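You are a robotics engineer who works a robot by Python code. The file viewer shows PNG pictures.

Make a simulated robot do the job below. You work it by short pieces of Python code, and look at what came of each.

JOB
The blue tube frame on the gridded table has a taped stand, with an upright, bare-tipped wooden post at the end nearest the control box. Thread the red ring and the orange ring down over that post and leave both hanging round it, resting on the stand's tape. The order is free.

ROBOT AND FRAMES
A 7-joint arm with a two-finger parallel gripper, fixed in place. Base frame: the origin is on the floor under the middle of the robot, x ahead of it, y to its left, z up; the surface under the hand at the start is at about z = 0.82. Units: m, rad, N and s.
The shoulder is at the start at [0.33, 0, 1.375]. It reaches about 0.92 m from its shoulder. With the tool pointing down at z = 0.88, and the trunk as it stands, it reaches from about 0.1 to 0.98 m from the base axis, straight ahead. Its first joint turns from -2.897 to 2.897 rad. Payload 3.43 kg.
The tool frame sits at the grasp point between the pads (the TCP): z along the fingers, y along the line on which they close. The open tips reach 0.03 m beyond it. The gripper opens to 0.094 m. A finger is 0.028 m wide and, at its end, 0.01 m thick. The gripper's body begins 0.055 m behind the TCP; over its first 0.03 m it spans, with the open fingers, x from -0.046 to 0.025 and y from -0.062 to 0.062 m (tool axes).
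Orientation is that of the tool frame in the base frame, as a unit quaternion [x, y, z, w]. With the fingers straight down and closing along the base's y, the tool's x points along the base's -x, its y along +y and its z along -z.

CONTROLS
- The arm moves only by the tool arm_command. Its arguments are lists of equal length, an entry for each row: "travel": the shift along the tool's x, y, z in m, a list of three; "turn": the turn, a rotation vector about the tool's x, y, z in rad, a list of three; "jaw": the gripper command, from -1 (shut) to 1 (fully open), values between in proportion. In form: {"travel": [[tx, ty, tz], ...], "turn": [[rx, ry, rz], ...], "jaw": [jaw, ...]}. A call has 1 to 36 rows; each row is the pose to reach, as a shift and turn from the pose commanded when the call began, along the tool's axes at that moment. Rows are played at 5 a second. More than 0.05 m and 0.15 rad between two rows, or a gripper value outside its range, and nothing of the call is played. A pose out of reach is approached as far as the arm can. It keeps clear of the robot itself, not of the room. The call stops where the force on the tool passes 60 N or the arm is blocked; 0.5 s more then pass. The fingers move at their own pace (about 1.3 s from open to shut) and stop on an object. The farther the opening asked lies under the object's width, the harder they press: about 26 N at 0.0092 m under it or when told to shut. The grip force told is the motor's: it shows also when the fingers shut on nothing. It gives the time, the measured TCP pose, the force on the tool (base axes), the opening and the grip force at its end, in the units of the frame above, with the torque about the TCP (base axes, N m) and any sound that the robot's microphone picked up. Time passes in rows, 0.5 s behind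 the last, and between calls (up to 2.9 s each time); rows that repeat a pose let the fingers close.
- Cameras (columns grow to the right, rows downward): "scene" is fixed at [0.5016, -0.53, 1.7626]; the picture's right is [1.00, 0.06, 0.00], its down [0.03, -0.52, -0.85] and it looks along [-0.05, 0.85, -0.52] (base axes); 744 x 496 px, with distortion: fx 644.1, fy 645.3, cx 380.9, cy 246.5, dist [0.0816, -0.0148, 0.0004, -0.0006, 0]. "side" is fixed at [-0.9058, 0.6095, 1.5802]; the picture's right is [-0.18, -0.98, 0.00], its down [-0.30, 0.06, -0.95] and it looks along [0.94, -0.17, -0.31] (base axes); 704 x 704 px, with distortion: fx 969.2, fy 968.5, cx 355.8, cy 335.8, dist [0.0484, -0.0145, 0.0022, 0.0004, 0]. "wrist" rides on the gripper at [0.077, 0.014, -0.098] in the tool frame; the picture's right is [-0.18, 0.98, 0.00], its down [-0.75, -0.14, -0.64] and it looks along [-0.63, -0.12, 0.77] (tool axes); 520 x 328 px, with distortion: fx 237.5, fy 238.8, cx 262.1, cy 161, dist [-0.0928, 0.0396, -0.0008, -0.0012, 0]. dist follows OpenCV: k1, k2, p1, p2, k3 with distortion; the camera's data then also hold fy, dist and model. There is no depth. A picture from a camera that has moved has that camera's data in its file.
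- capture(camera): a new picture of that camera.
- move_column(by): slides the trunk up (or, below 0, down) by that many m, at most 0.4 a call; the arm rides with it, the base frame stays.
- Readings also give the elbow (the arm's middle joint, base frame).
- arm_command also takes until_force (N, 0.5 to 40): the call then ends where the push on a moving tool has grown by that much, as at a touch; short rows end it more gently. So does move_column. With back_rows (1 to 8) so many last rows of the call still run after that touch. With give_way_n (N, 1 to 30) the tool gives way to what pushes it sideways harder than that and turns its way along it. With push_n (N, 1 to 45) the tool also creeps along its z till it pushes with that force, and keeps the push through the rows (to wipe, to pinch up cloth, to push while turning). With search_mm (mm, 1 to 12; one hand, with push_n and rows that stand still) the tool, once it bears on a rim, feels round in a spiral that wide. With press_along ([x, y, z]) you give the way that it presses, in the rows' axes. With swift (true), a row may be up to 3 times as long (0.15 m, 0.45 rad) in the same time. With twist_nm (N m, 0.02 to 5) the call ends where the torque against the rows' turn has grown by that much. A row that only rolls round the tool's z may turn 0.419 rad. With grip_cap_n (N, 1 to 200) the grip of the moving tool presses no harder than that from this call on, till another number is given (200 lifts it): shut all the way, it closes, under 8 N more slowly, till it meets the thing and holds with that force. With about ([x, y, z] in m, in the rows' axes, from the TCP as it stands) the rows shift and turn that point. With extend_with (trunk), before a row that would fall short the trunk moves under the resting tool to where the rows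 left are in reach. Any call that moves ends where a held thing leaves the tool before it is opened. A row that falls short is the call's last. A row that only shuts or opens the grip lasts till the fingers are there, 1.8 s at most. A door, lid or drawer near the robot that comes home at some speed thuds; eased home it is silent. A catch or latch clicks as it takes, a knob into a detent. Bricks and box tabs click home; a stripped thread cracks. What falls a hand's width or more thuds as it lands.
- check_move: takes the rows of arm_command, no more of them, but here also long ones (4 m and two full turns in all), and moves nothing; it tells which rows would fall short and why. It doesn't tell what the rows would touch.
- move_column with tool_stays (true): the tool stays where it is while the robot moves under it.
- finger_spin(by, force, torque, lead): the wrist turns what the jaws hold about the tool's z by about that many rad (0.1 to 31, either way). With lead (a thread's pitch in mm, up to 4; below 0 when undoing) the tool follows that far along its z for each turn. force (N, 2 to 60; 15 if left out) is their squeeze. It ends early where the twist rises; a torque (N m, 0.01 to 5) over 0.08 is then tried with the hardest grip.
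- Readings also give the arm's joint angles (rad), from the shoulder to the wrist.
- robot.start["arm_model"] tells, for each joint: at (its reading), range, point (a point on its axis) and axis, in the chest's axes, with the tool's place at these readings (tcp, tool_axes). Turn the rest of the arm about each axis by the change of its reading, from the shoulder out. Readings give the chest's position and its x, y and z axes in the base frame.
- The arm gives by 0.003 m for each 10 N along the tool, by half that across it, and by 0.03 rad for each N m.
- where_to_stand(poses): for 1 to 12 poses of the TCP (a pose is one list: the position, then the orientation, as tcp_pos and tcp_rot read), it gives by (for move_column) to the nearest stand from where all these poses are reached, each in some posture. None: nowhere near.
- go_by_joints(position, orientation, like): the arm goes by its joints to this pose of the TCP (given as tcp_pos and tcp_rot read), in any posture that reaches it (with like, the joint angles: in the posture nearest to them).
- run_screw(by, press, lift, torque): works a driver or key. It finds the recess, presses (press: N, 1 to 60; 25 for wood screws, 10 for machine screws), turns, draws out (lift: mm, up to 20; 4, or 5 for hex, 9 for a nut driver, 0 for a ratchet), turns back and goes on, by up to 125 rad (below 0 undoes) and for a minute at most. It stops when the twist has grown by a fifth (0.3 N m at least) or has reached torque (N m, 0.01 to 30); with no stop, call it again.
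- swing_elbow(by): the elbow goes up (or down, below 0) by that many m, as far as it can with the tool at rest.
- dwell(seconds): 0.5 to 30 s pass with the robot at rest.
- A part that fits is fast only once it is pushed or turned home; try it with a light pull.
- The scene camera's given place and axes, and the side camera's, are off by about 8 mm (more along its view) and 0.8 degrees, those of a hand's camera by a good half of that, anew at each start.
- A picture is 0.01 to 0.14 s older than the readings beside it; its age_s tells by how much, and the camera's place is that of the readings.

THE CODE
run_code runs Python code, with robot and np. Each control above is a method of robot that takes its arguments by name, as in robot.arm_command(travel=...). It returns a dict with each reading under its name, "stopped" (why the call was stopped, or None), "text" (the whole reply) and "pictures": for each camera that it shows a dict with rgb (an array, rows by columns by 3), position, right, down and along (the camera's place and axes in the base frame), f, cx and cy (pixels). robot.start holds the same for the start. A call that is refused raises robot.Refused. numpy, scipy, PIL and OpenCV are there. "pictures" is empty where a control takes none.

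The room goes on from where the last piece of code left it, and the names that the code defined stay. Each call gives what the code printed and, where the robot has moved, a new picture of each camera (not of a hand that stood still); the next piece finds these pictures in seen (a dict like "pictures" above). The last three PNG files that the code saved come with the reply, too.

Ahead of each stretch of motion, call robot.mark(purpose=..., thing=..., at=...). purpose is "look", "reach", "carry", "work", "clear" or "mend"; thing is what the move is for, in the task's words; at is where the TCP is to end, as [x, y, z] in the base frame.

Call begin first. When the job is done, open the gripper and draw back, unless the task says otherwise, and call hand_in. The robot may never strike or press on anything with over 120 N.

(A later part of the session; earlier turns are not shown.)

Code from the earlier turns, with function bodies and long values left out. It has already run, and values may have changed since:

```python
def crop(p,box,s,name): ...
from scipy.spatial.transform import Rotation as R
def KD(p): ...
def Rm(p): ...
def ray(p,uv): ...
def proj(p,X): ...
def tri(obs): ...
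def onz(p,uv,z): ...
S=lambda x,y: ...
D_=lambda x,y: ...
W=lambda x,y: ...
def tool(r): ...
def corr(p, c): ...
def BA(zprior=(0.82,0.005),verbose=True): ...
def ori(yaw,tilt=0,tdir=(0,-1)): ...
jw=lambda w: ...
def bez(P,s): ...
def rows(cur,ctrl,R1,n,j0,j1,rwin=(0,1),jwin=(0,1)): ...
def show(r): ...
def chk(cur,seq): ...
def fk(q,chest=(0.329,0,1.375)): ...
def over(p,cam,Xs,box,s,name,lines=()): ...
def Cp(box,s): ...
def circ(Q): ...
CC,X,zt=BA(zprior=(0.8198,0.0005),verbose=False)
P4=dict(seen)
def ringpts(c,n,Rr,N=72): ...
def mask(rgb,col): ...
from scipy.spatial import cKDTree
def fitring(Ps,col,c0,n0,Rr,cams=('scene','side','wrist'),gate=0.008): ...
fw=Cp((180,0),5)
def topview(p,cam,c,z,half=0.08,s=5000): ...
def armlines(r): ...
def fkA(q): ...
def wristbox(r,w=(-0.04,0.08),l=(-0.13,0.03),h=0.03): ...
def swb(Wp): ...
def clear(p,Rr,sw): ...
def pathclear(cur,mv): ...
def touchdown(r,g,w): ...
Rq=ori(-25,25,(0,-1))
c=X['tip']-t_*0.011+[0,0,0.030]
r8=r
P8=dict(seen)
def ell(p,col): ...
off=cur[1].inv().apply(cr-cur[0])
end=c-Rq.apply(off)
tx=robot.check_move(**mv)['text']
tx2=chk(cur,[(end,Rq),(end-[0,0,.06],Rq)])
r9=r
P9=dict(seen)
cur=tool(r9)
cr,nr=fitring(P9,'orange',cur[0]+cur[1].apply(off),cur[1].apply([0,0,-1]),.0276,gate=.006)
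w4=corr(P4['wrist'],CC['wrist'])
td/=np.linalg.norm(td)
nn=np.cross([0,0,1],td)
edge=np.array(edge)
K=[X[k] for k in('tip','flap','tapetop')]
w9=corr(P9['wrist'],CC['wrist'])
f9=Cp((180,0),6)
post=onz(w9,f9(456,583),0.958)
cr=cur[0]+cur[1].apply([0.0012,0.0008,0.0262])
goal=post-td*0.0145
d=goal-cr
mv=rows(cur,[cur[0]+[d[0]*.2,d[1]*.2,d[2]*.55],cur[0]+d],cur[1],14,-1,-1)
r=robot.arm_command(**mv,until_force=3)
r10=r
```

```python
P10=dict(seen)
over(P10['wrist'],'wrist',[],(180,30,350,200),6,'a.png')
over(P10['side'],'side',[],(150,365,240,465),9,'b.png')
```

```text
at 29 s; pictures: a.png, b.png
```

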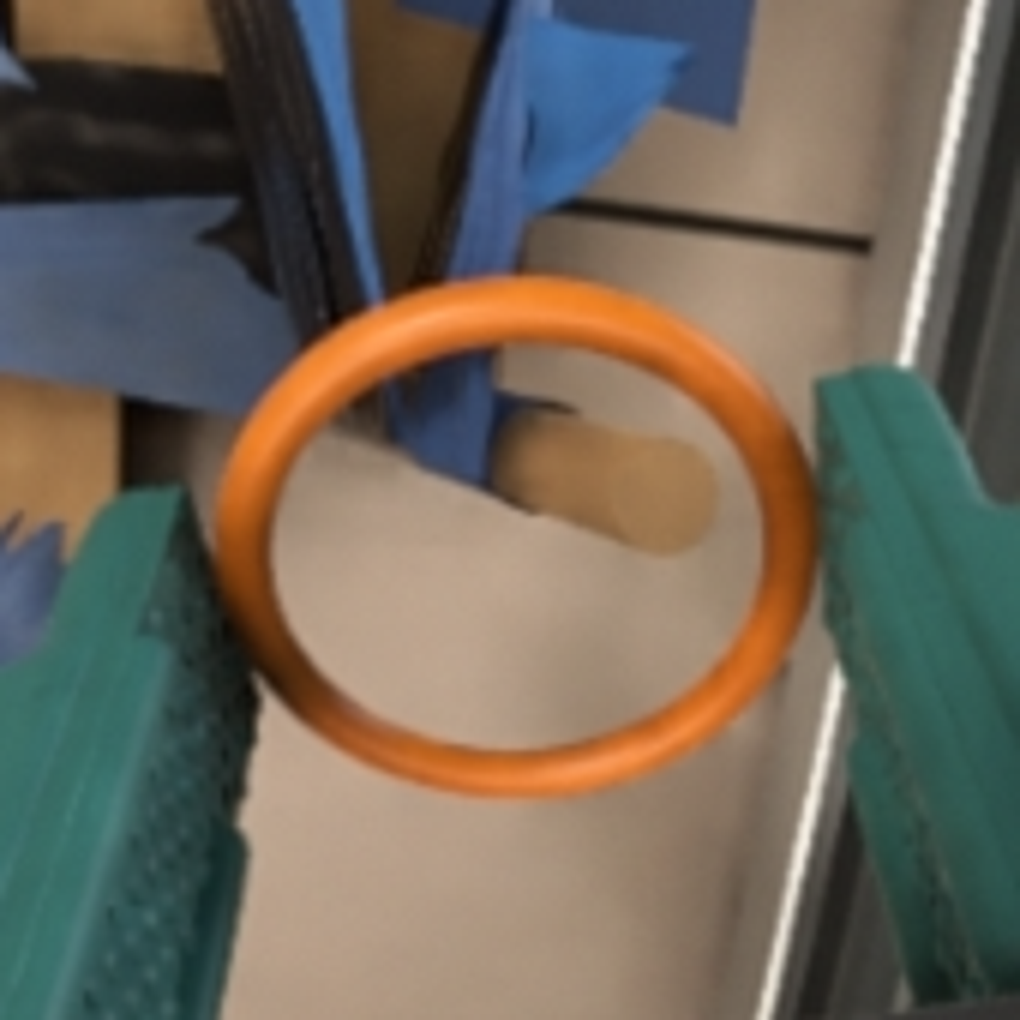

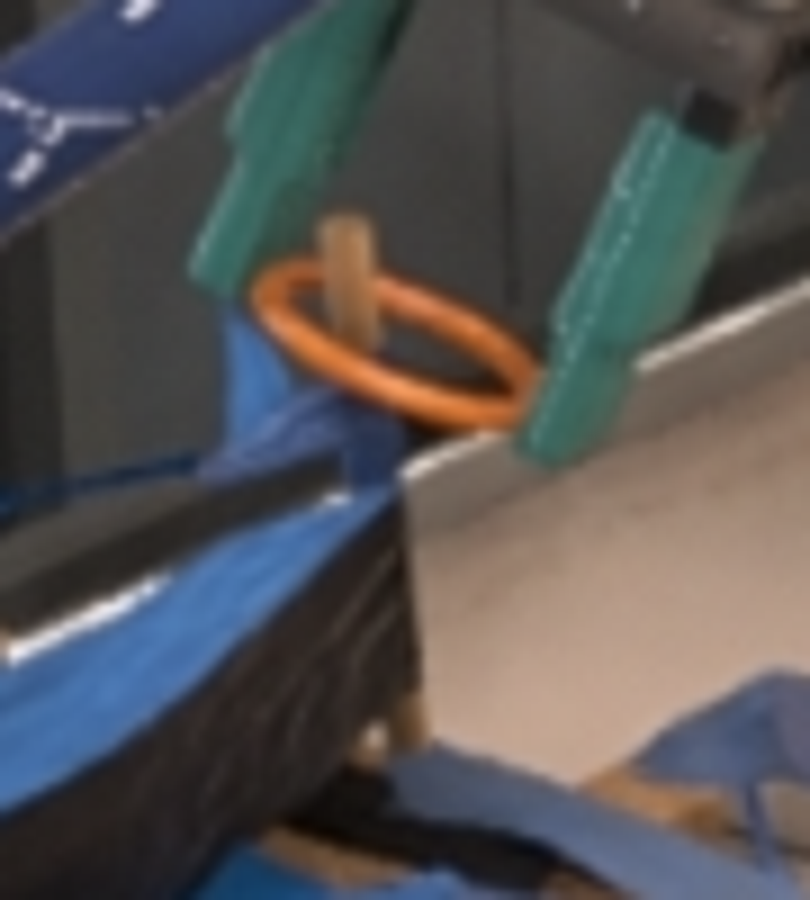

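```python
cur=tool(r10)
cr,nr=fitring(P10,'orange',cur[0]+cur[1].apply(off),cur[1].apply([-.15,0,-1]),.0276,gate=.006);print(cr,nr,cur[1].inv().apply(cr-cur[0]))
Q=ringpts(cr,nr,.0276,360);s_=(Q-post)@td;l_=(Q-post)@nn;i=np.argmin(np.abs(l_)+(s_<0));print('rim over tape',s_[i],Q[i,2])
robot.mark(purpose="clear",thing="orange ring",at=(cur[0]+[0,-0.012,0.065]).tolist())
mv=rows(cur,[cur[0]+[0,0,0.04],cur[0]+[0,-0.012,0.065]],cur[1],6,jw(.088),jw(.088))
mv={'travel':[[0,0,0]]*4+mv['travel'],'turn':[[0,0,0]]*4+mv['turn'],'jaw':[jw(.088)]*4+mv['jaw']}
r=robot.arm_command(**mv); show(r); r11=r; print('heard' in r['text'])
```

```text
[45, 196, 2165] 5.060081436059356
[0.6944 0.6199 0.9284] [ 0.0425 -0.4352  0.8993] [0.0013 0.0006 0.0254]
rim over tape 0.012635265856628804 0.9375581286623995
max step 0.016 0.0
{'stopped': None, 'clock': 32.1, 'tcp_pos': [0.6959, 0.5955, 1.0166], 'tcp_rot': [0.211, 0.953, 0.211, -0.049], 'force': [0.0, 0.0, -0.2], 'gripper_width': 0.088, 'grip_force': 0.1, 'joint angles': [-1.426, 1.393, 1.709, 0.831, -1.126, -1.134, 0.881], 'elbow': [0.4198, 0.3545, 1.302], 'chest position': [0.3304, 0.001, 1.371]}
False
at 32 s; pictures: scene, wrist, side
```

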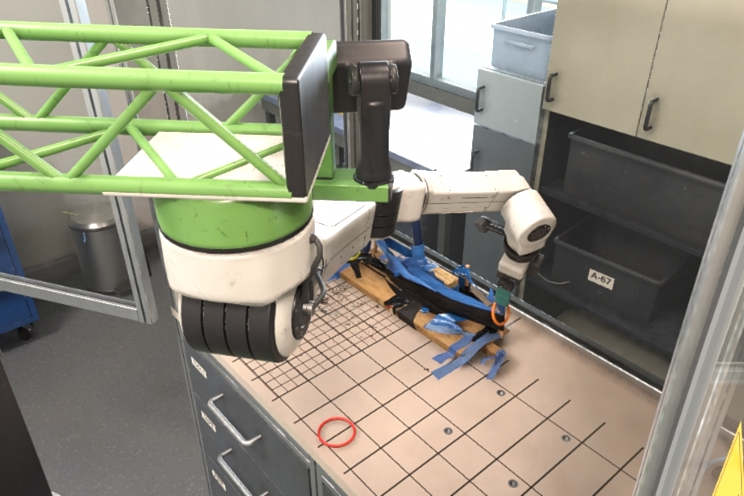

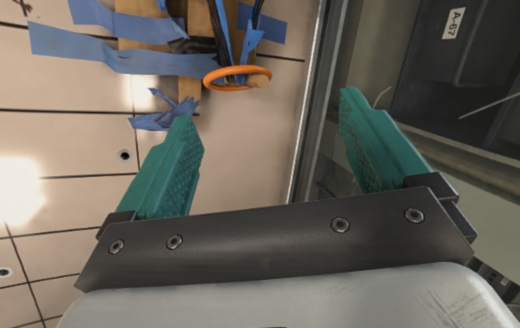

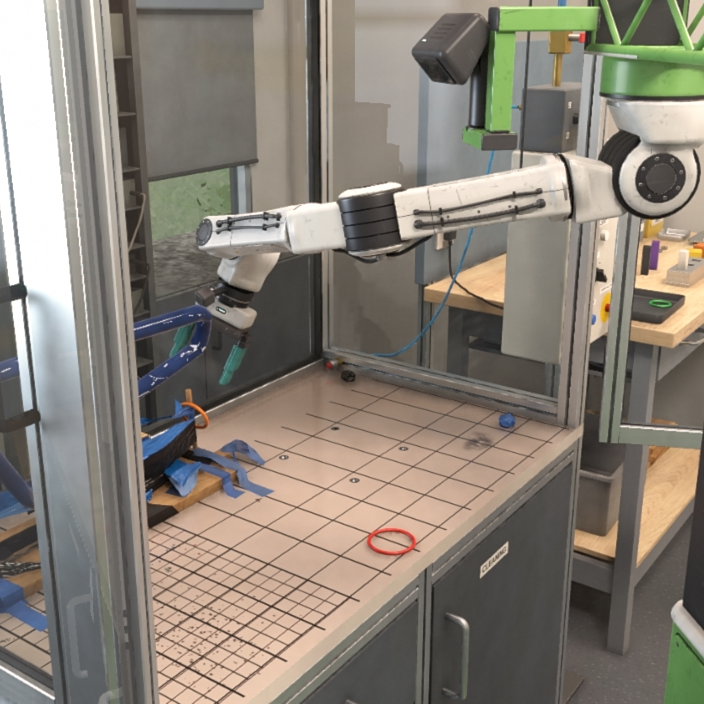

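```python
P11=dict(seen)
over(P11['wrist'],'wrist',[],(180,0,350,170),6,'a.png')
over(P11['side'],'side',[],(150,365,240,465),9,'b.png')
over(P11['scene'],'scene',[],(460,265,550,355),10,'c.png')
```

```text
at 32 s; pictures: a.png, b.png, c.png
```

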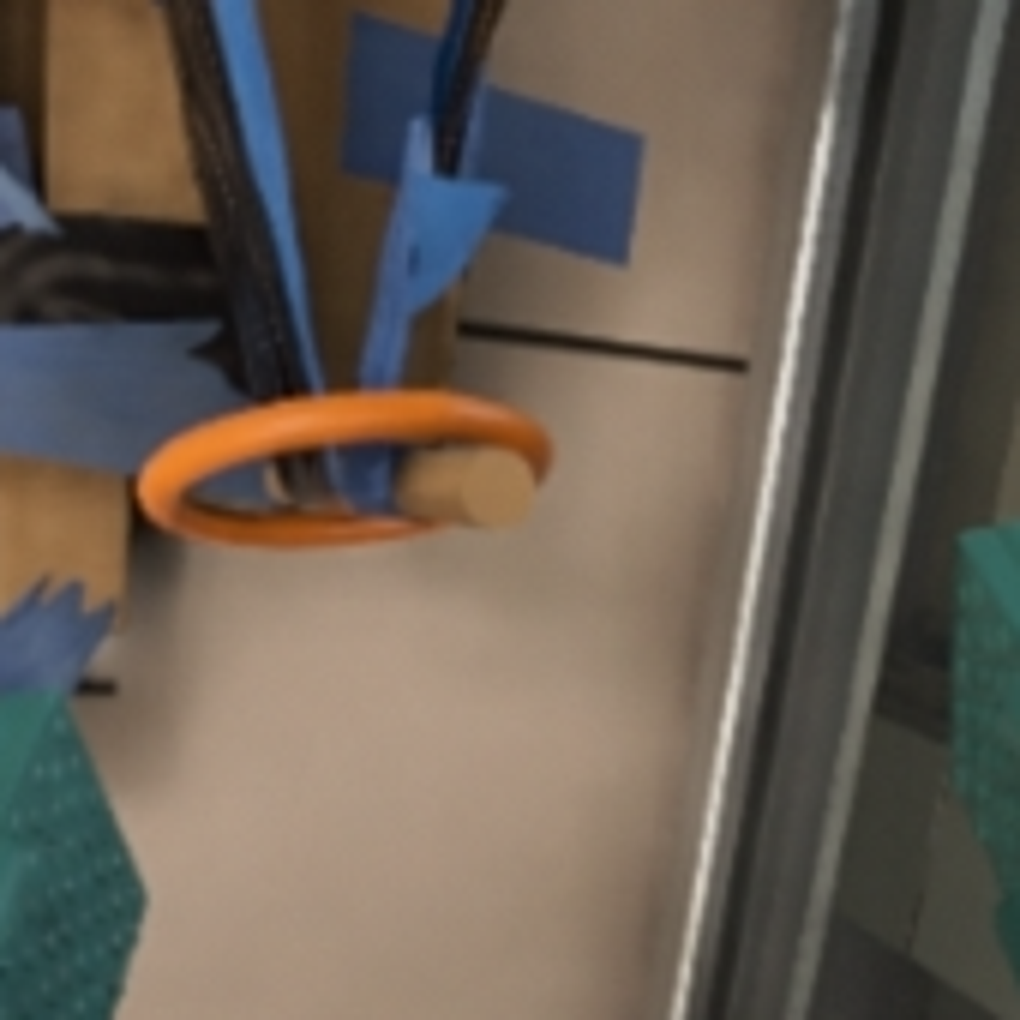

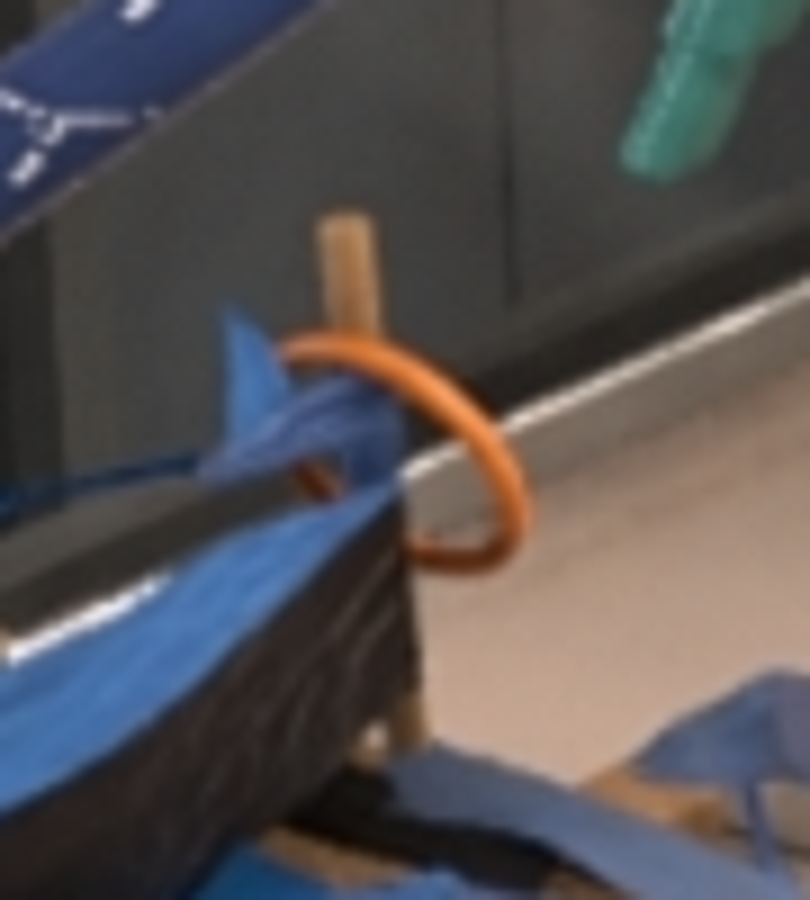

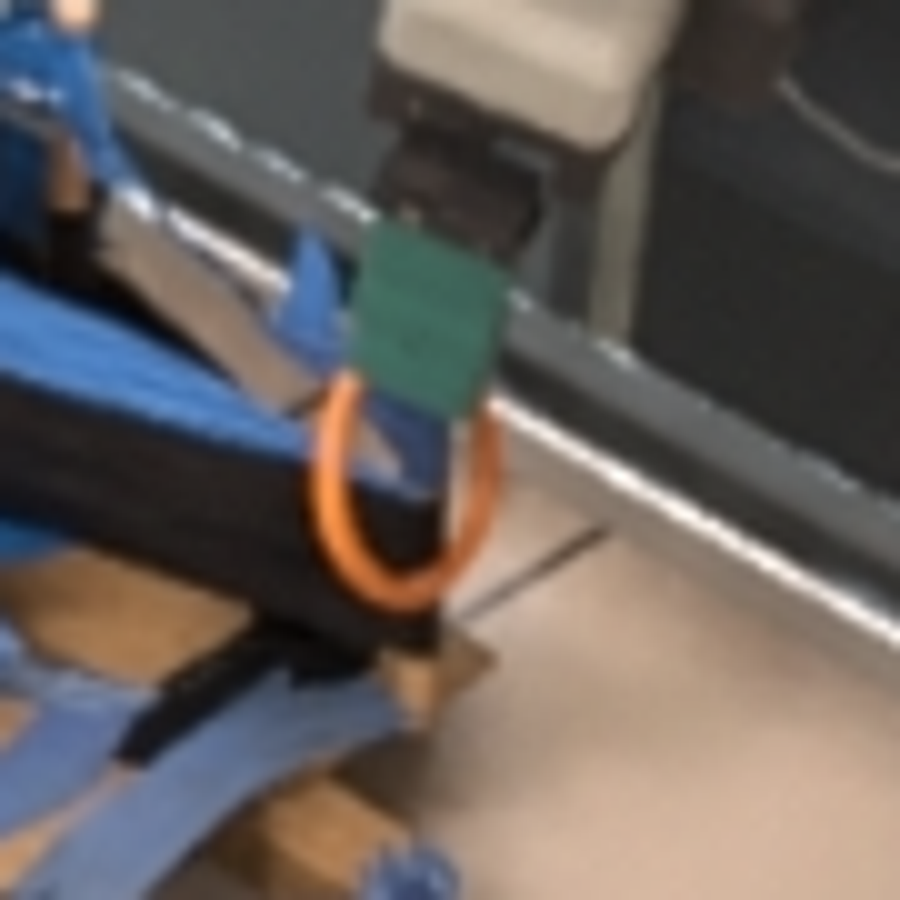

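```python
co,no=fitring(P11,'orange',post*[1,1,0]+[-.004,-.008,.912],[0.75,-0.55,0.35],.0276,gate=.015);print(co,no)
Qo=ringpts(co,no,.0276,360);s_=(Qo-post)@td;l_=(Qo-post)@nn;i=np.argmin(np.abs(l_)+(s_<0));print('rim over tape',s_[i],Qo[i,2],Qo[:,2].max(),Qo[:,2].min())
c_red,n_red=fitring(P11,'red',X['red'],[0,0,1],.034,cams=('scene','side'));print(c_red,n_red,X['red'])
g=np.r_[(c_red[:2]+X['red'][:2])/2,0.8497]
cur=tool(r11);Rp3=ori(-25)
mv=rows(cur,[cur[0]+[-0.05,-0.14,0.02],g+[0.01,0.005,0.17],g+[0,0,0.025]],Rp3,19,jw(.088),jw(.088),rwin=(0.1,.85))
pathclear(cur,mv)
print(np.array([cur[0]+cur[1].apply(t) for t in mv['travel']]))
print(robot.check_move(**mv)['text'])
over(P11['wrist'],'wrist',[],(180,20,310,130),6,'a.png',[Qo])
```

```text
[98, 125, 692] 3.0483933590813126
[0.6832 0.6213 0.9109] [ 0.7141 -0.58    0.3919]
rim over tape 0.006668981967930949 0.9356101632069653 0.9362909444694005 0.8855066683668595
[272, 416] 0.9460502575948145
[0.3571 0.3365 0.8225] [-0.0045 -0.0061  1.    ] [0.357  0.3364 0.8226]
max step 0.0392 0.0457
-20 [0.135 0.133 0.13  0.128 0.126 0.125 0.127 0.13  0.135 0.139 0.142 0.14
 0.142 0.147 0.153 0.162 0.17  0.174 0.175]
0 [0.141 0.139 0.137 0.134 0.131 0.128 0.127 0.127 0.13  0.134 0.138 0.143
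 0.146 0.146 0.15  0.157 0.163 0.167 0.168]
20 [0.16  0.16  0.16  0.159 0.156 0.152 0.147 0.142 0.137 0.135 0.136 0.141
 0.149 0.151 0.153 0.159 0.164 0.167 0.168]
40 [0.183 0.186 0.189 0.19  0.188 0.182 0.174 0.164 0.152 0.143 0.137 0.139
 0.147 0.154 0.157 0.164 0.17  0.173 0.174]
[[0.6945 0.5918 1.0171]
 [0.6901 0.5814 1.0185]
 [0.6817 0.5657 1.0203]
 [0.6687 0.5461 1.0221]
 [0.6507 0.5242 1.0232]
 [0.6281 0.5011 1.0234]
 [0.6015 0.4779 1.0221]
 [0.5719 0.4552 1.0191]
 [0.5402 0.4334 1.0139]
 [0.5075 0.413  1.0065]
 [0.475  0.3943 0.9963]
 [0.444  0.3777 0.9833]
 [0.4159 0.3636 0.9672]
 [0.3924 0.3524 0.9481]
 [0.375  0.3444 0.9273]
 [0.3643 0.3397 0.9069]
 [0.3592 0.3374 0.8899]
 [0.3574 0.3366 0.8787]
 [0.3571 0.3365 0.8747]]
every row is in reach
at 32 s; pictures: scene, wrist, side, a.png
```

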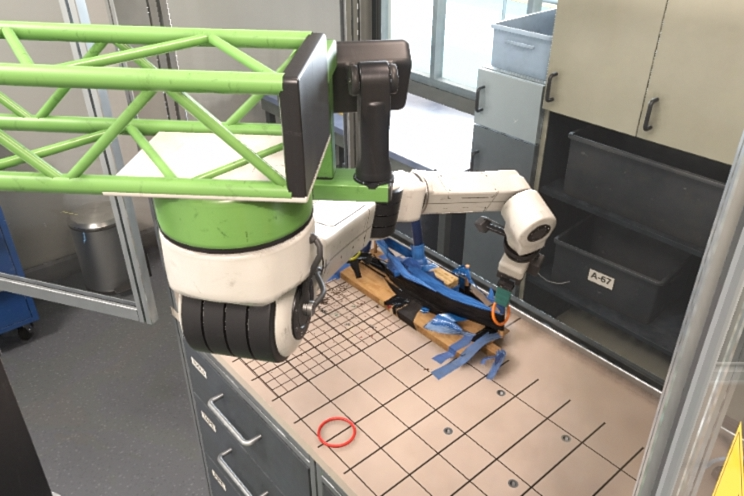

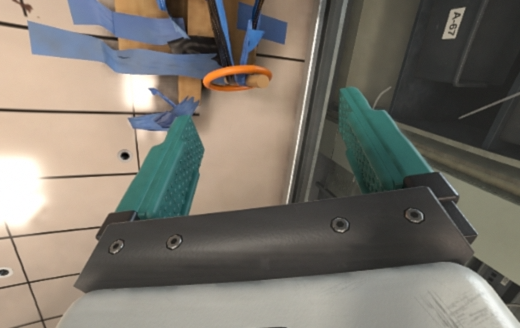

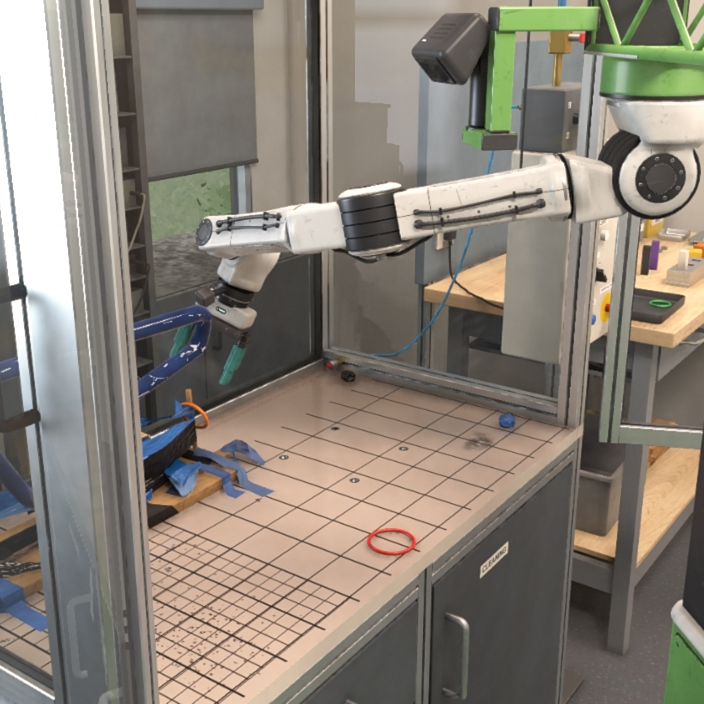

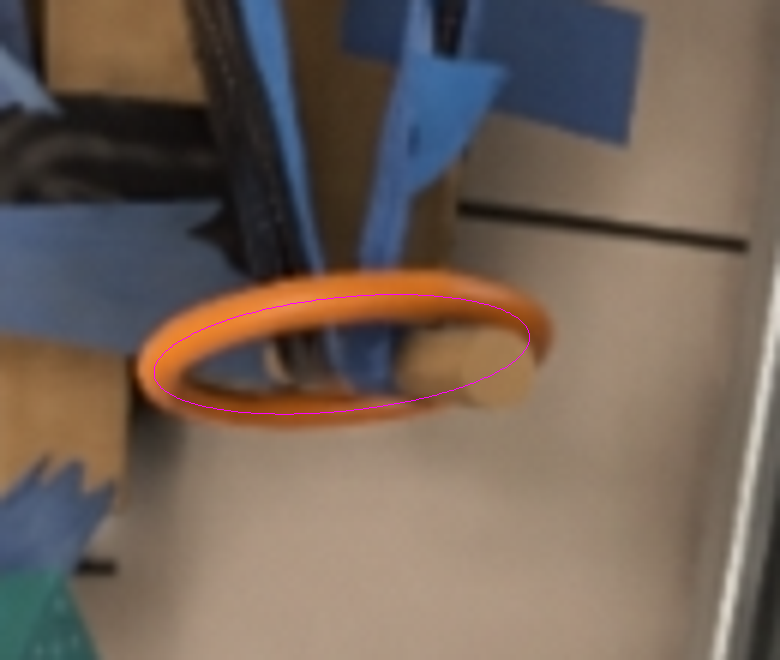

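```python
robot.mark(purpose="reach",thing="red ring",at=g.tolist())
mv=rows(cur,[cur[0]+[-0.05,-0.14,0.02],g+[0.005,0.003,0.17],g+[0,0,0.016]],Rp3,19,jw(.088),jw(.088),rwin=(0.1,.85))
r=robot.arm_command(**mv); show(r); r12=r
print('tilt',tool(r)[1].apply([0,0,1]))
p0,R0=tool(r12)
assert r['stopped'] is None and np.linalg.norm((p0-g)[:2])<0.006
rv=(R0.inv()*Rp3).as_rotvec(); rv[2]=0
T=[];U=[]
for i,dz in enumerate([.012,.008,.005,.003,.0015,.0005,-.0003,-.001,-.0017,-.0024,-.003]):
    a=min(1,(i+1)/2);q=p0+(g-p0)*a;q[2]=g[2]+dz;T.append(R0.inv().apply(q-p0).tolist());U.append((rv*a).tolist())
r=robot.arm_command(travel=T,turn=U,jaw=[jw(.088)]*len(T),until_force=3); show(r); r13=r
```

```text
max step 0.0398 0.0457
{'stopped': None, 'clock': 36.3, 'tcp_pos': [0.3567, 0.3353, 0.8649], 'tcp_rot': [0.216, 0.976, 0.003, 0.004], 'force': [-0.1, -0.1, 0.6], 'gripper_width': 0.088, 'grip_force': 0.1, 'joint angles': [-2.403, 1.3, 2.22, 1.791, -1.103, -1.028, 0.826], 'elbow': [0.0879, 0.2557, 1.2517], 'chest position': [0.3303, 0.001, 1.3714]}
tilt [ 0.0091  0.0041 -0.9999]
{'stopped': "stopped in row 7: the force on the tool changed by as much as was asked; the commanded pose now lies on the row's line, as far along as the tool got", 'clock': 38.2, 'tcp_pos': [0.3579, 0.3378, 0.8488], 'tcp_rot': [0.215, 0.977, -0.002, 0.001], 'force': [-0.5, -0.6, 0.6], 'gripper_width': 0.0876, 'grip_force': 0.0, 'joint angles': [-2.388, 1.276, 2.231, 1.745, -1.1, -1.019, 0.838], 'elbow': [0.0953, 0.2586, 1.2426], 'chest position': [0.3302, 0.001, 1.3714]}
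at 38 s; pictures: scene, wrist, side
```

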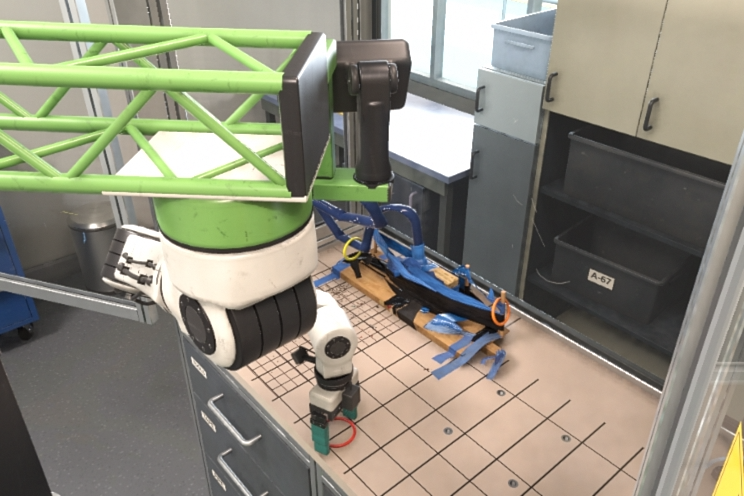

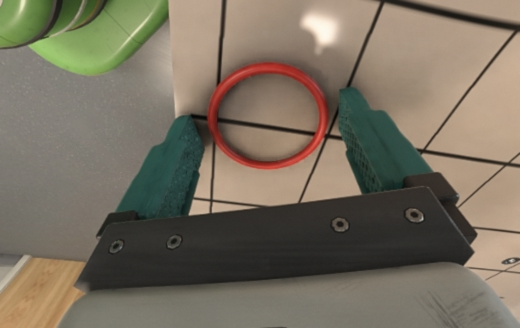

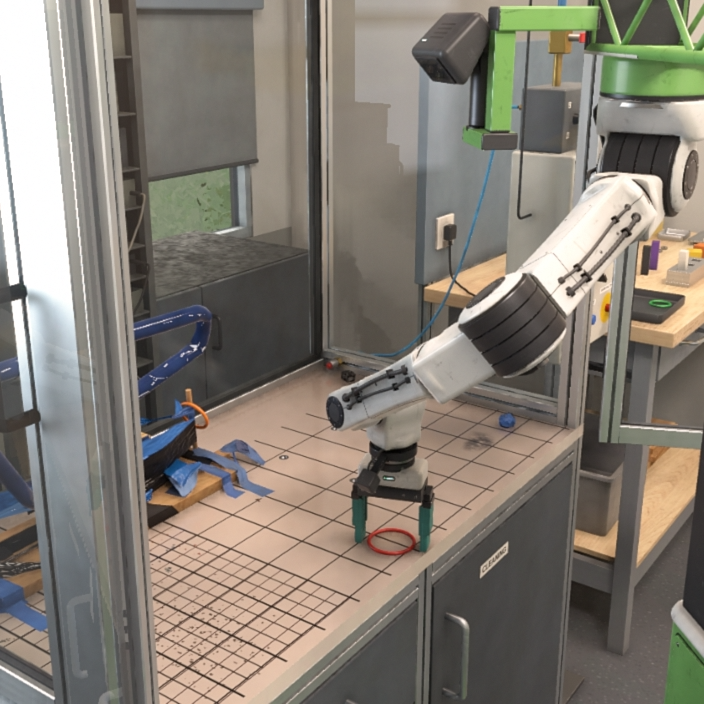

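```python
P13=dict(seen)
r=robot.arm_command(travel=[[0,0,0.0003]]*2,turn=[[0,0,0]]*2,jaw=[-1]*2,grip_cap_n=7); show(r); r14=r
```

```text
{'stopped': None, 'clock': 40.0, 'tcp_pos': [0.3581, 0.3382, 0.8487], 'tcp_rot': [0.214, 0.977, -0.001, 0.0], 'force': [-0.1, -0.3, 1.0], 'gripper_width': 0.0731, 'grip_force': 6.5, 'joint angles': [-2.388, 1.274, 2.229, 1.745, -1.098, -1.018, 0.836], 'elbow': [0.0952, 0.2594, 1.2428], 'chest position': [0.3302, 0.001, 1.3714]}
at 40 s; pictures: scene, wrist, side
```

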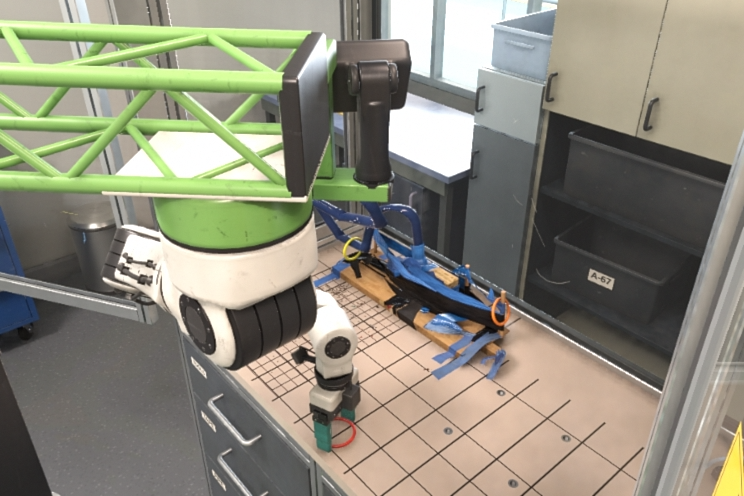

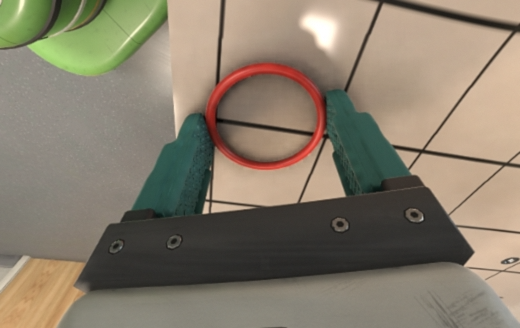

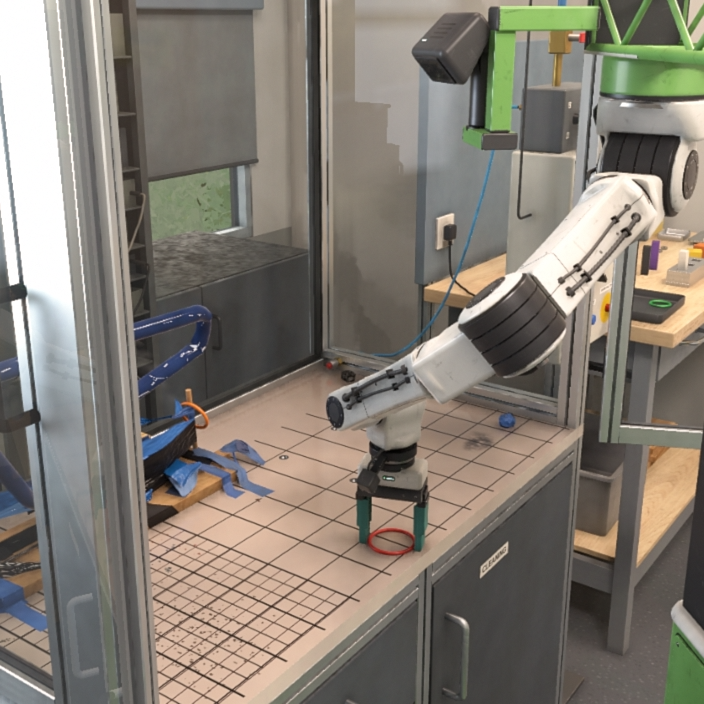

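```python
P14=dict(seen);cur=tool(r14)
RR=0.0343
cr,nr=fitring(P14,'red',cur[0]+cur[1].apply([0,0,.027]),[0,0,1],RR); offr=cur[1].inv().apply(cr-cur[0]);print(offr,nr, ell(P14['wrist'],'red'))
co,no=fitring({'scene':P14['scene'],'side':P14['side'],'wrist':P11['wrist']},'orange',co,no,.0276);print(co,no,(co-post)@nn)
Qo=ringpts(co,no,.0276,360);ko=cKDTree(Qo)
def place(Rq,lat,s=0.0155,z=0.936):
    n=Rq.apply([0,0,-1]);Q=ringpts(nn*lat,n,RR,720);i=np.argmin(np.abs(Q@nn)+(Q@td<0))
    c=np.r_[post[:2],0]+nn*lat+td*(s-Q[i]@td)+[0,0,z-Q[i,2]]
    tcp=c-Rq.apply(offr);L=Rq.inv().apply(Qo-tcp);L[:,1]=np.abs(L[:,1])
    fd=np.linalg.norm(L-np.clip(L,[-.014,.0365,-.05],[.014,.057,.03]),axis=1).min()-.003
    return c,tcp,ko.query(ringpts(c,n,RR,360))[0].min()-.0057,fd,np.linalg.norm(tcp+n*.205-[.33,0,1.372])
for tilt,tdir in[(25,(0,-1)),(30,(0.2,-1)),(35,(0.3,-1)),(35,(0.4,-1)),(40,(0.4,-1))]:
    for lat in(0,.004,.008):
        c,tcp,gap,fd,dw=place(ori(-30,tilt,tdir),lat);print(tilt,tdir,lat,c,'gap %.4f finger %.4f wrist %.3f'%(gap,fd,dw))
```

```text
[159, 371, 3022] 5.320951828479998
[ 0.0005 -0.0008  0.0269] [ 0.0074 -0.0002  1.    ] [265.78 116.62  98.82 111.42  89.9 ]
[118, 104, 692] 2.9710192163883984
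[0.6833 0.6214 0.9106] [ 0.7144 -0.5788  0.3933] 0.005770496283975082
25 (0, -1) 0 [0.6968 0.6169 0.9257] gap -0.0043 finger 0.0014 wrist 0.679
25 (0, -1) 0.004 [0.6936 0.6144 0.9245] gap -0.0034 finger 0.0035 wrist 0.675
25 (0, -1) 0.008 [0.6901 0.6122 0.9235] gap 0.0006 finger 0.0069 wrist 0.672
30 (0.2, -1) 0 [0.6956 0.618  0.9216] gap -0.0046 finger -0.0007 wrist 0.684
30 (0.2, -1) 0.004 [0.6924 0.6155 0.9205] gap -0.0028 finger 0.0028 wrist 0.681
30 (0.2, -1) 0.008 [0.6888 0.6134 0.9197] gap 0.0007 finger 0.0064 wrist 0.678
35 (0.3, -1) 0 [0.6944 0.6191 0.9184] gap -0.0049 finger -0.0014 wrist 0.689
35 (0.3, -1) 0.004 [0.6911 0.6167 0.9174] gap -0.0023 finger 0.0024 wrist 0.685
35 (0.3, -1) 0.008 [0.6874 0.6147 0.9167] gap 0.0002 finger 0.0061 wrist 0.682
35 (0.4, -1) 0 [0.6941 0.6194 0.9177] gap -0.0053 finger -0.0009 wrist 0.698
35 (0.4, -1) 0.004 [0.6908 0.617  0.917 ] gap -0.0020 finger 0.0028 wrist 0.695
35 (0.4, -1) 0.008 [0.6872 0.6148 0.9165] gap 0.0000 finger 0.0065 wrist 0.692
40 (0.4, -1) 0 [0.6928 0.6205 0.9153] gap -0.0055 finger -0.0012 wrist 0.697
40 (0.4, -1) 0.004 [0.6895 0.6182 0.9145] gap -0.0015 finger 0.0027 wrist 0.694
40 (0.4, -1) 0.008 [0.6858 0.6161 0.9141] gap -0.0004 finger 0.0064 wrist 0.691
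at 40 s; pictures: none, as the robot has not moved
```

```python
Rq2=ori(-30,27,(0.1,-1))
cg,tcpg,gap,fd,dw=place(Rq2,0.008);print(cg,tcpg,gap,fd,dw)
end=tcpg+[0,0,0.988-cg[2]]
mv=rows(cur,[cur[0]+[0.01,0.005,0.13],end+[-0.08,-0.13,0.05],end],Rq2,22,-1,-1,rwin=(0.2,0.92))
pathclear(cur,mv)
print(np.array([cur[0]+cur[1].apply(t)+(cur[1]*R.from_rotvec(u)).apply(offr) for t,u in zip(mv['travel'],mv['turn'])]))
tx=robot.check_move(**mv)['text'];tx2=chk(cur,[(end,Rq2),(tcpg,Rq2)]);print(tx,tx2)
assert 'every row' in tx and 'every row' in tx2
assert min(clear(cur[0]+cur[1].apply(t),cur[1]*R.from_rotvec(u),0) for t,u in zip(mv['travel'],mv['turn']))>0.04
robot.mark(purpose="carry",thing="red ring",at=tcpg.tolist())
r=robot.arm_command(**mv); show(r); r15=r
```

```text
[0.6895 0.6127 0.9218] [0.6916 0.601  0.946 ] 0.0009436882292434374 0.006645341672822367 0.6746697147395282
max step 0.0342 0.0455
-20 [0.179 0.176 0.169 0.16  0.148 0.137 0.132 0.128 0.127 0.127 0.125 0.122
 0.12  0.119 0.119 0.121 0.124 0.128 0.133 0.137 0.14  0.141]
0 [0.172 0.168 0.163 0.154 0.144 0.137 0.134 0.131 0.128 0.123 0.12  0.118
 0.118 0.12  0.123 0.127 0.131 0.135 0.139 0.143 0.145 0.146]
20 [0.173 0.169 0.163 0.156 0.147 0.141 0.138 0.133 0.125 0.121 0.121 0.126
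 0.132 0.139 0.146 0.152 0.156 0.159 0.161 0.162 0.163 0.163]
40 [0.176 0.173 0.168 0.161 0.151 0.144 0.138 0.131 0.123 0.123 0.13  0.14
 0.152 0.164 0.174 0.181 0.186 0.188 0.188 0.187 0.186 0.185]
[[0.3576 0.3378 0.8248]
 [0.3588 0.3384 0.8333]
 [0.3621 0.3401 0.8466]
 [0.3687 0.3437 0.8633]
 [0.3795 0.3496 0.8818]
 [0.3944 0.3583 0.9009]
 [0.4131 0.3698 0.9193]
 [0.4349 0.3836 0.9365]
 [0.459  0.3996 0.952 ]
 [0.4847 0.4174 0.9655]
 [0.5113 0.4366 0.9771]
 [0.5379 0.4569 0.9864]
 [0.564  0.4779 0.9935]
 [0.5889 0.4993 0.9984]
 [0.6119 0.5205 1.001 ]
 [0.6325 0.541  1.0016]
 [0.6502 0.5603 1.0004]
 [0.6647 0.5776 0.9979]
 [0.6757 0.5922 0.9946]
 [0.6834 0.6033 0.9914]
 [0.688  0.6103 0.9889]
 [0.6895 0.6127 0.988 ]]
every row is in reach every row is in reach
{'stopped': None, 'clock': 45.0, 'tcp_pos': [0.6925, 0.5996, 1.0111], 'tcp_rot': [0.252, 0.939, 0.217, -0.084], 'force': [0.5, -0.4, 0.6], 'gripper_width': 0.0731, 'grip_force': 6.6, 'joint angles': [-1.391, 1.401, 1.751, 0.792, -1.115, -1.141, 0.953], 'elbow': [0.4316, 0.3522, 1.3016], 'chest position': [0.3303, 0.0003, 1.3697]}
at 45 s; pictures: scene, wrist, side
```

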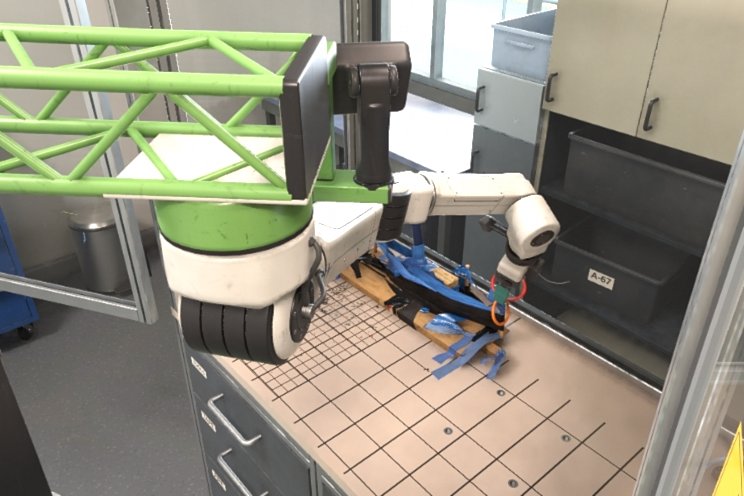

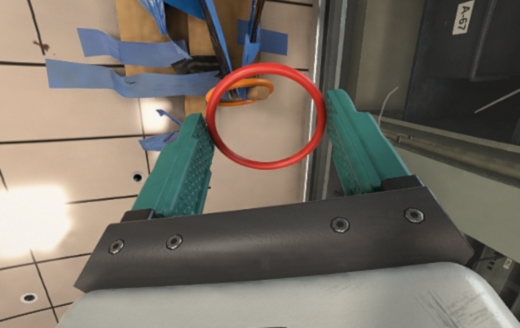

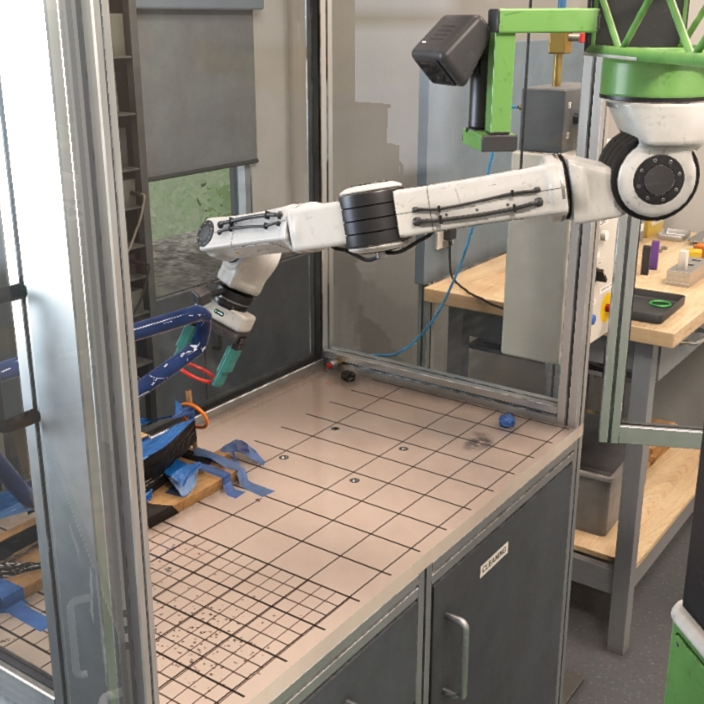

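```python
P15=dict(seen);cur=tool(r15)
e=ell(P15['wrist'],'red');print(e)
cr,nr=fitring(P15,'red',cur[0]+cur[1].apply(offr),cur[1].apply([0,0,-1]),RR,gate=.005);o2=cur[1].inv().apply(cr-cur[0]);print(cr,nr,o2)
over(P15['wrist'],'wrist',[post],(180,20,350,180),6,'a.png',[Qo,ringpts(cg,Rq2.apply([0,0,-1]),RR)])
assert np.linalg.norm(o2-offr)<0.002 and abs(e[2]-98.8)<3
d=cg+[0,0,0.0005]-(cur[0]+cur[1].apply((o2+offr)/2));print(d)
mv=rows(cur,[cur[0]+[d[0],d[1],d[2]*.4],cur[0]+d],cur[1],15,-1,-1)
r=robot.arm_command(**mv,until_force=2.5); show(r); r16=r
```

```text
[265.75 116.46  99.25 111.52  91.15]
[139, 244, 2918] 5.348954762187415
[0.6916 0.6123 0.9863] [ 0.0539 -0.4613  0.8856] [-0.0003  0.0004  0.0279]
[-0.0014  0.0009 -0.0643]
max step 0.0064 0.0
{'stopped': None, 'clock': 48.6, 'tcp_pos': [0.6932, 0.5998, 0.9479], 'tcp_rot': [0.253, 0.939, 0.216, -0.085], 'force': [-0.8, -0.2, -0.6], 'gripper_width': 0.0731, 'grip_force': 6.9, 'joint angles': [-1.321, 1.295, 1.756, 0.621, -1.089, -1.028, 0.995], 'elbow': [0.4554, 0.3341, 1.2662], 'chest position': [0.3305, 0.0001, 1.3738]}
at 49 s; pictures: scene, wrist, side, a.png
```

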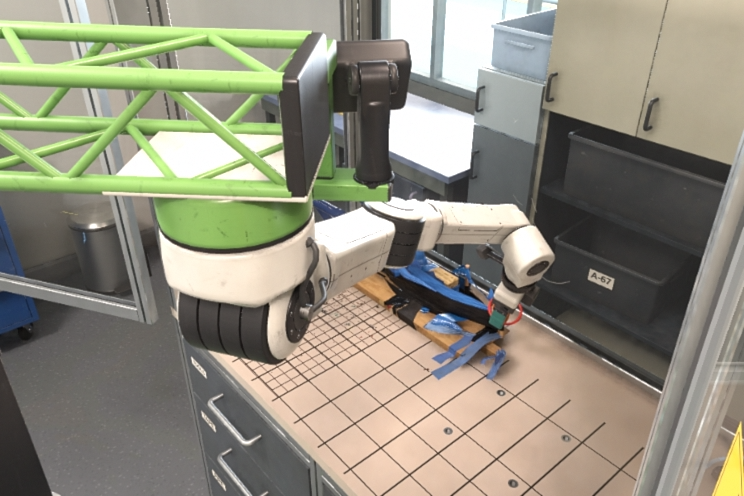

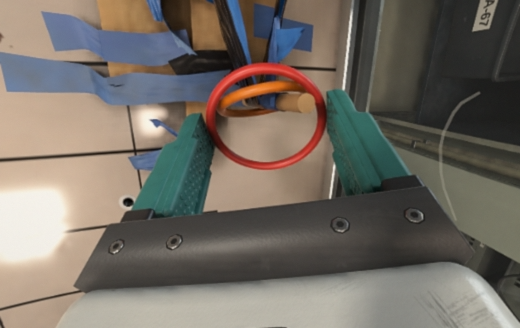

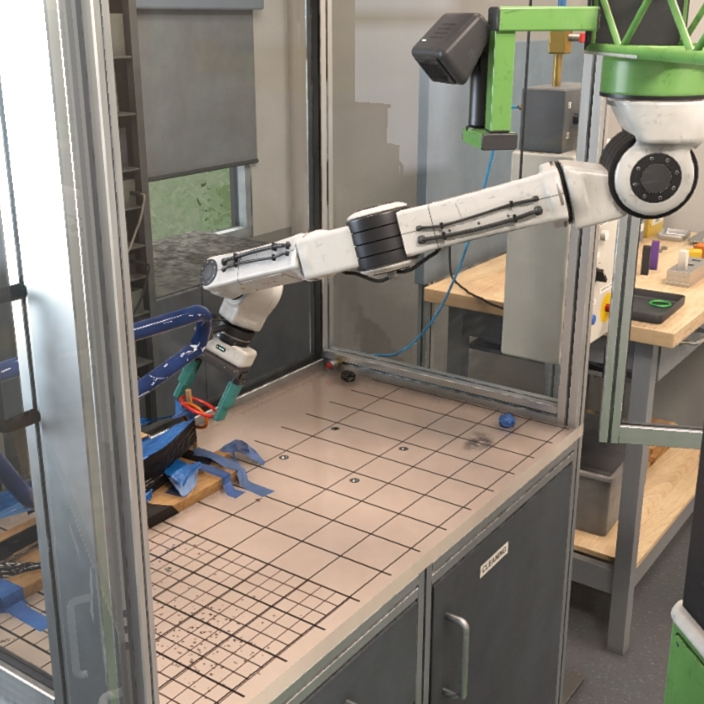

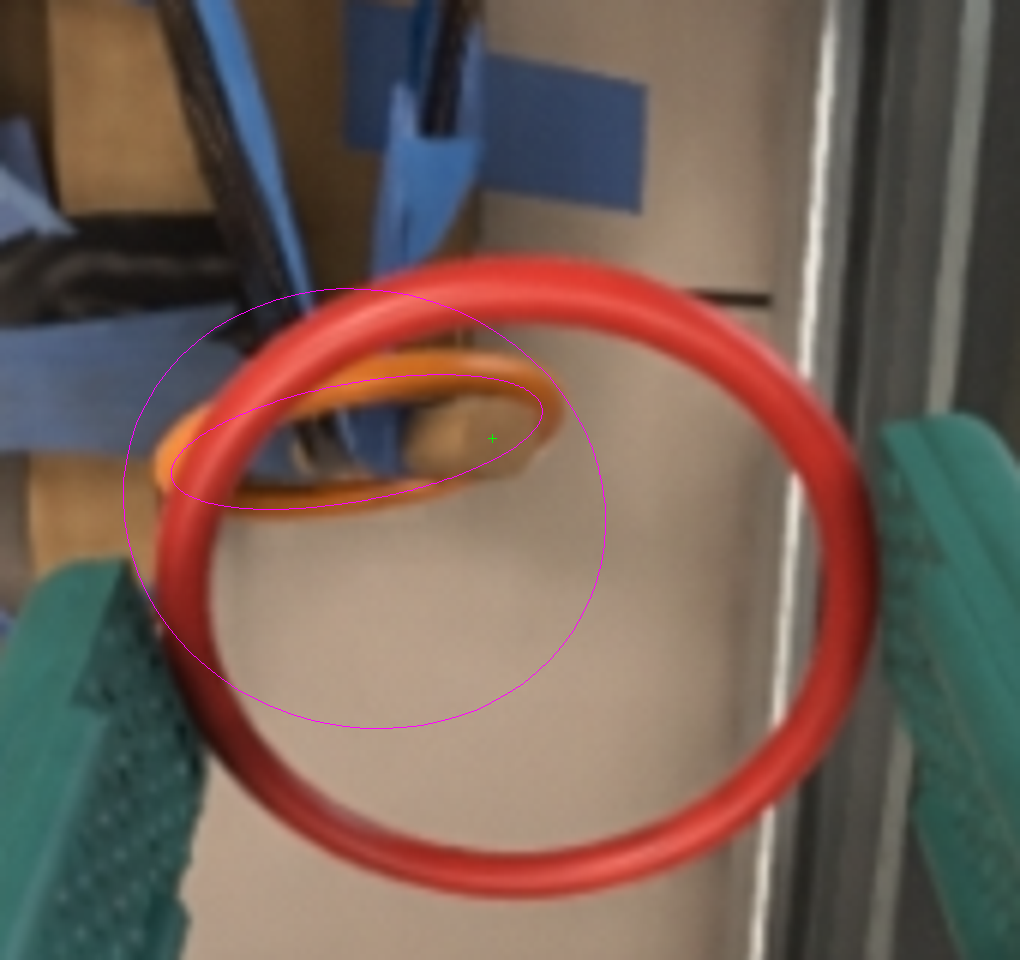

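```python
P16=dict(seen);cur=tool(r16)
cr,nr=fitring(P16,'red',cur[0]+cur[1].apply(offr),cur[1].apply([0,0,-1]),RR,gate=.006);print(cr,nr,cur[1].inv().apply(cr-cur[0]),ell(P16['wrist'],'red'))
Q=ringpts(cr,nr,RR,360);s_=(Q-post)@td;l_=(Q-post)@nn;i=np.argmin(np.abs(l_)+(s_<0));print('rim over tape',s_[i],Q[i,2])
over(P16['wrist'],'wrist',[],(180,30,350,200),6,'a.png')
over(P16['side'],'side',[],(150,365,240,465),9,'b.png')
```

```text
[106, 262, 2722] 5.219169631198838
[0.692  0.6116 0.9231] [ 0.0483 -0.4557  0.8888] [-0.0005 -0.0004  0.0275] [266.88 119.54 104.9  114.57  99.79]
rim over tape 0.013233260343812251 0.9371956076641016
at 49 s; pictures: a.png, b.png
```

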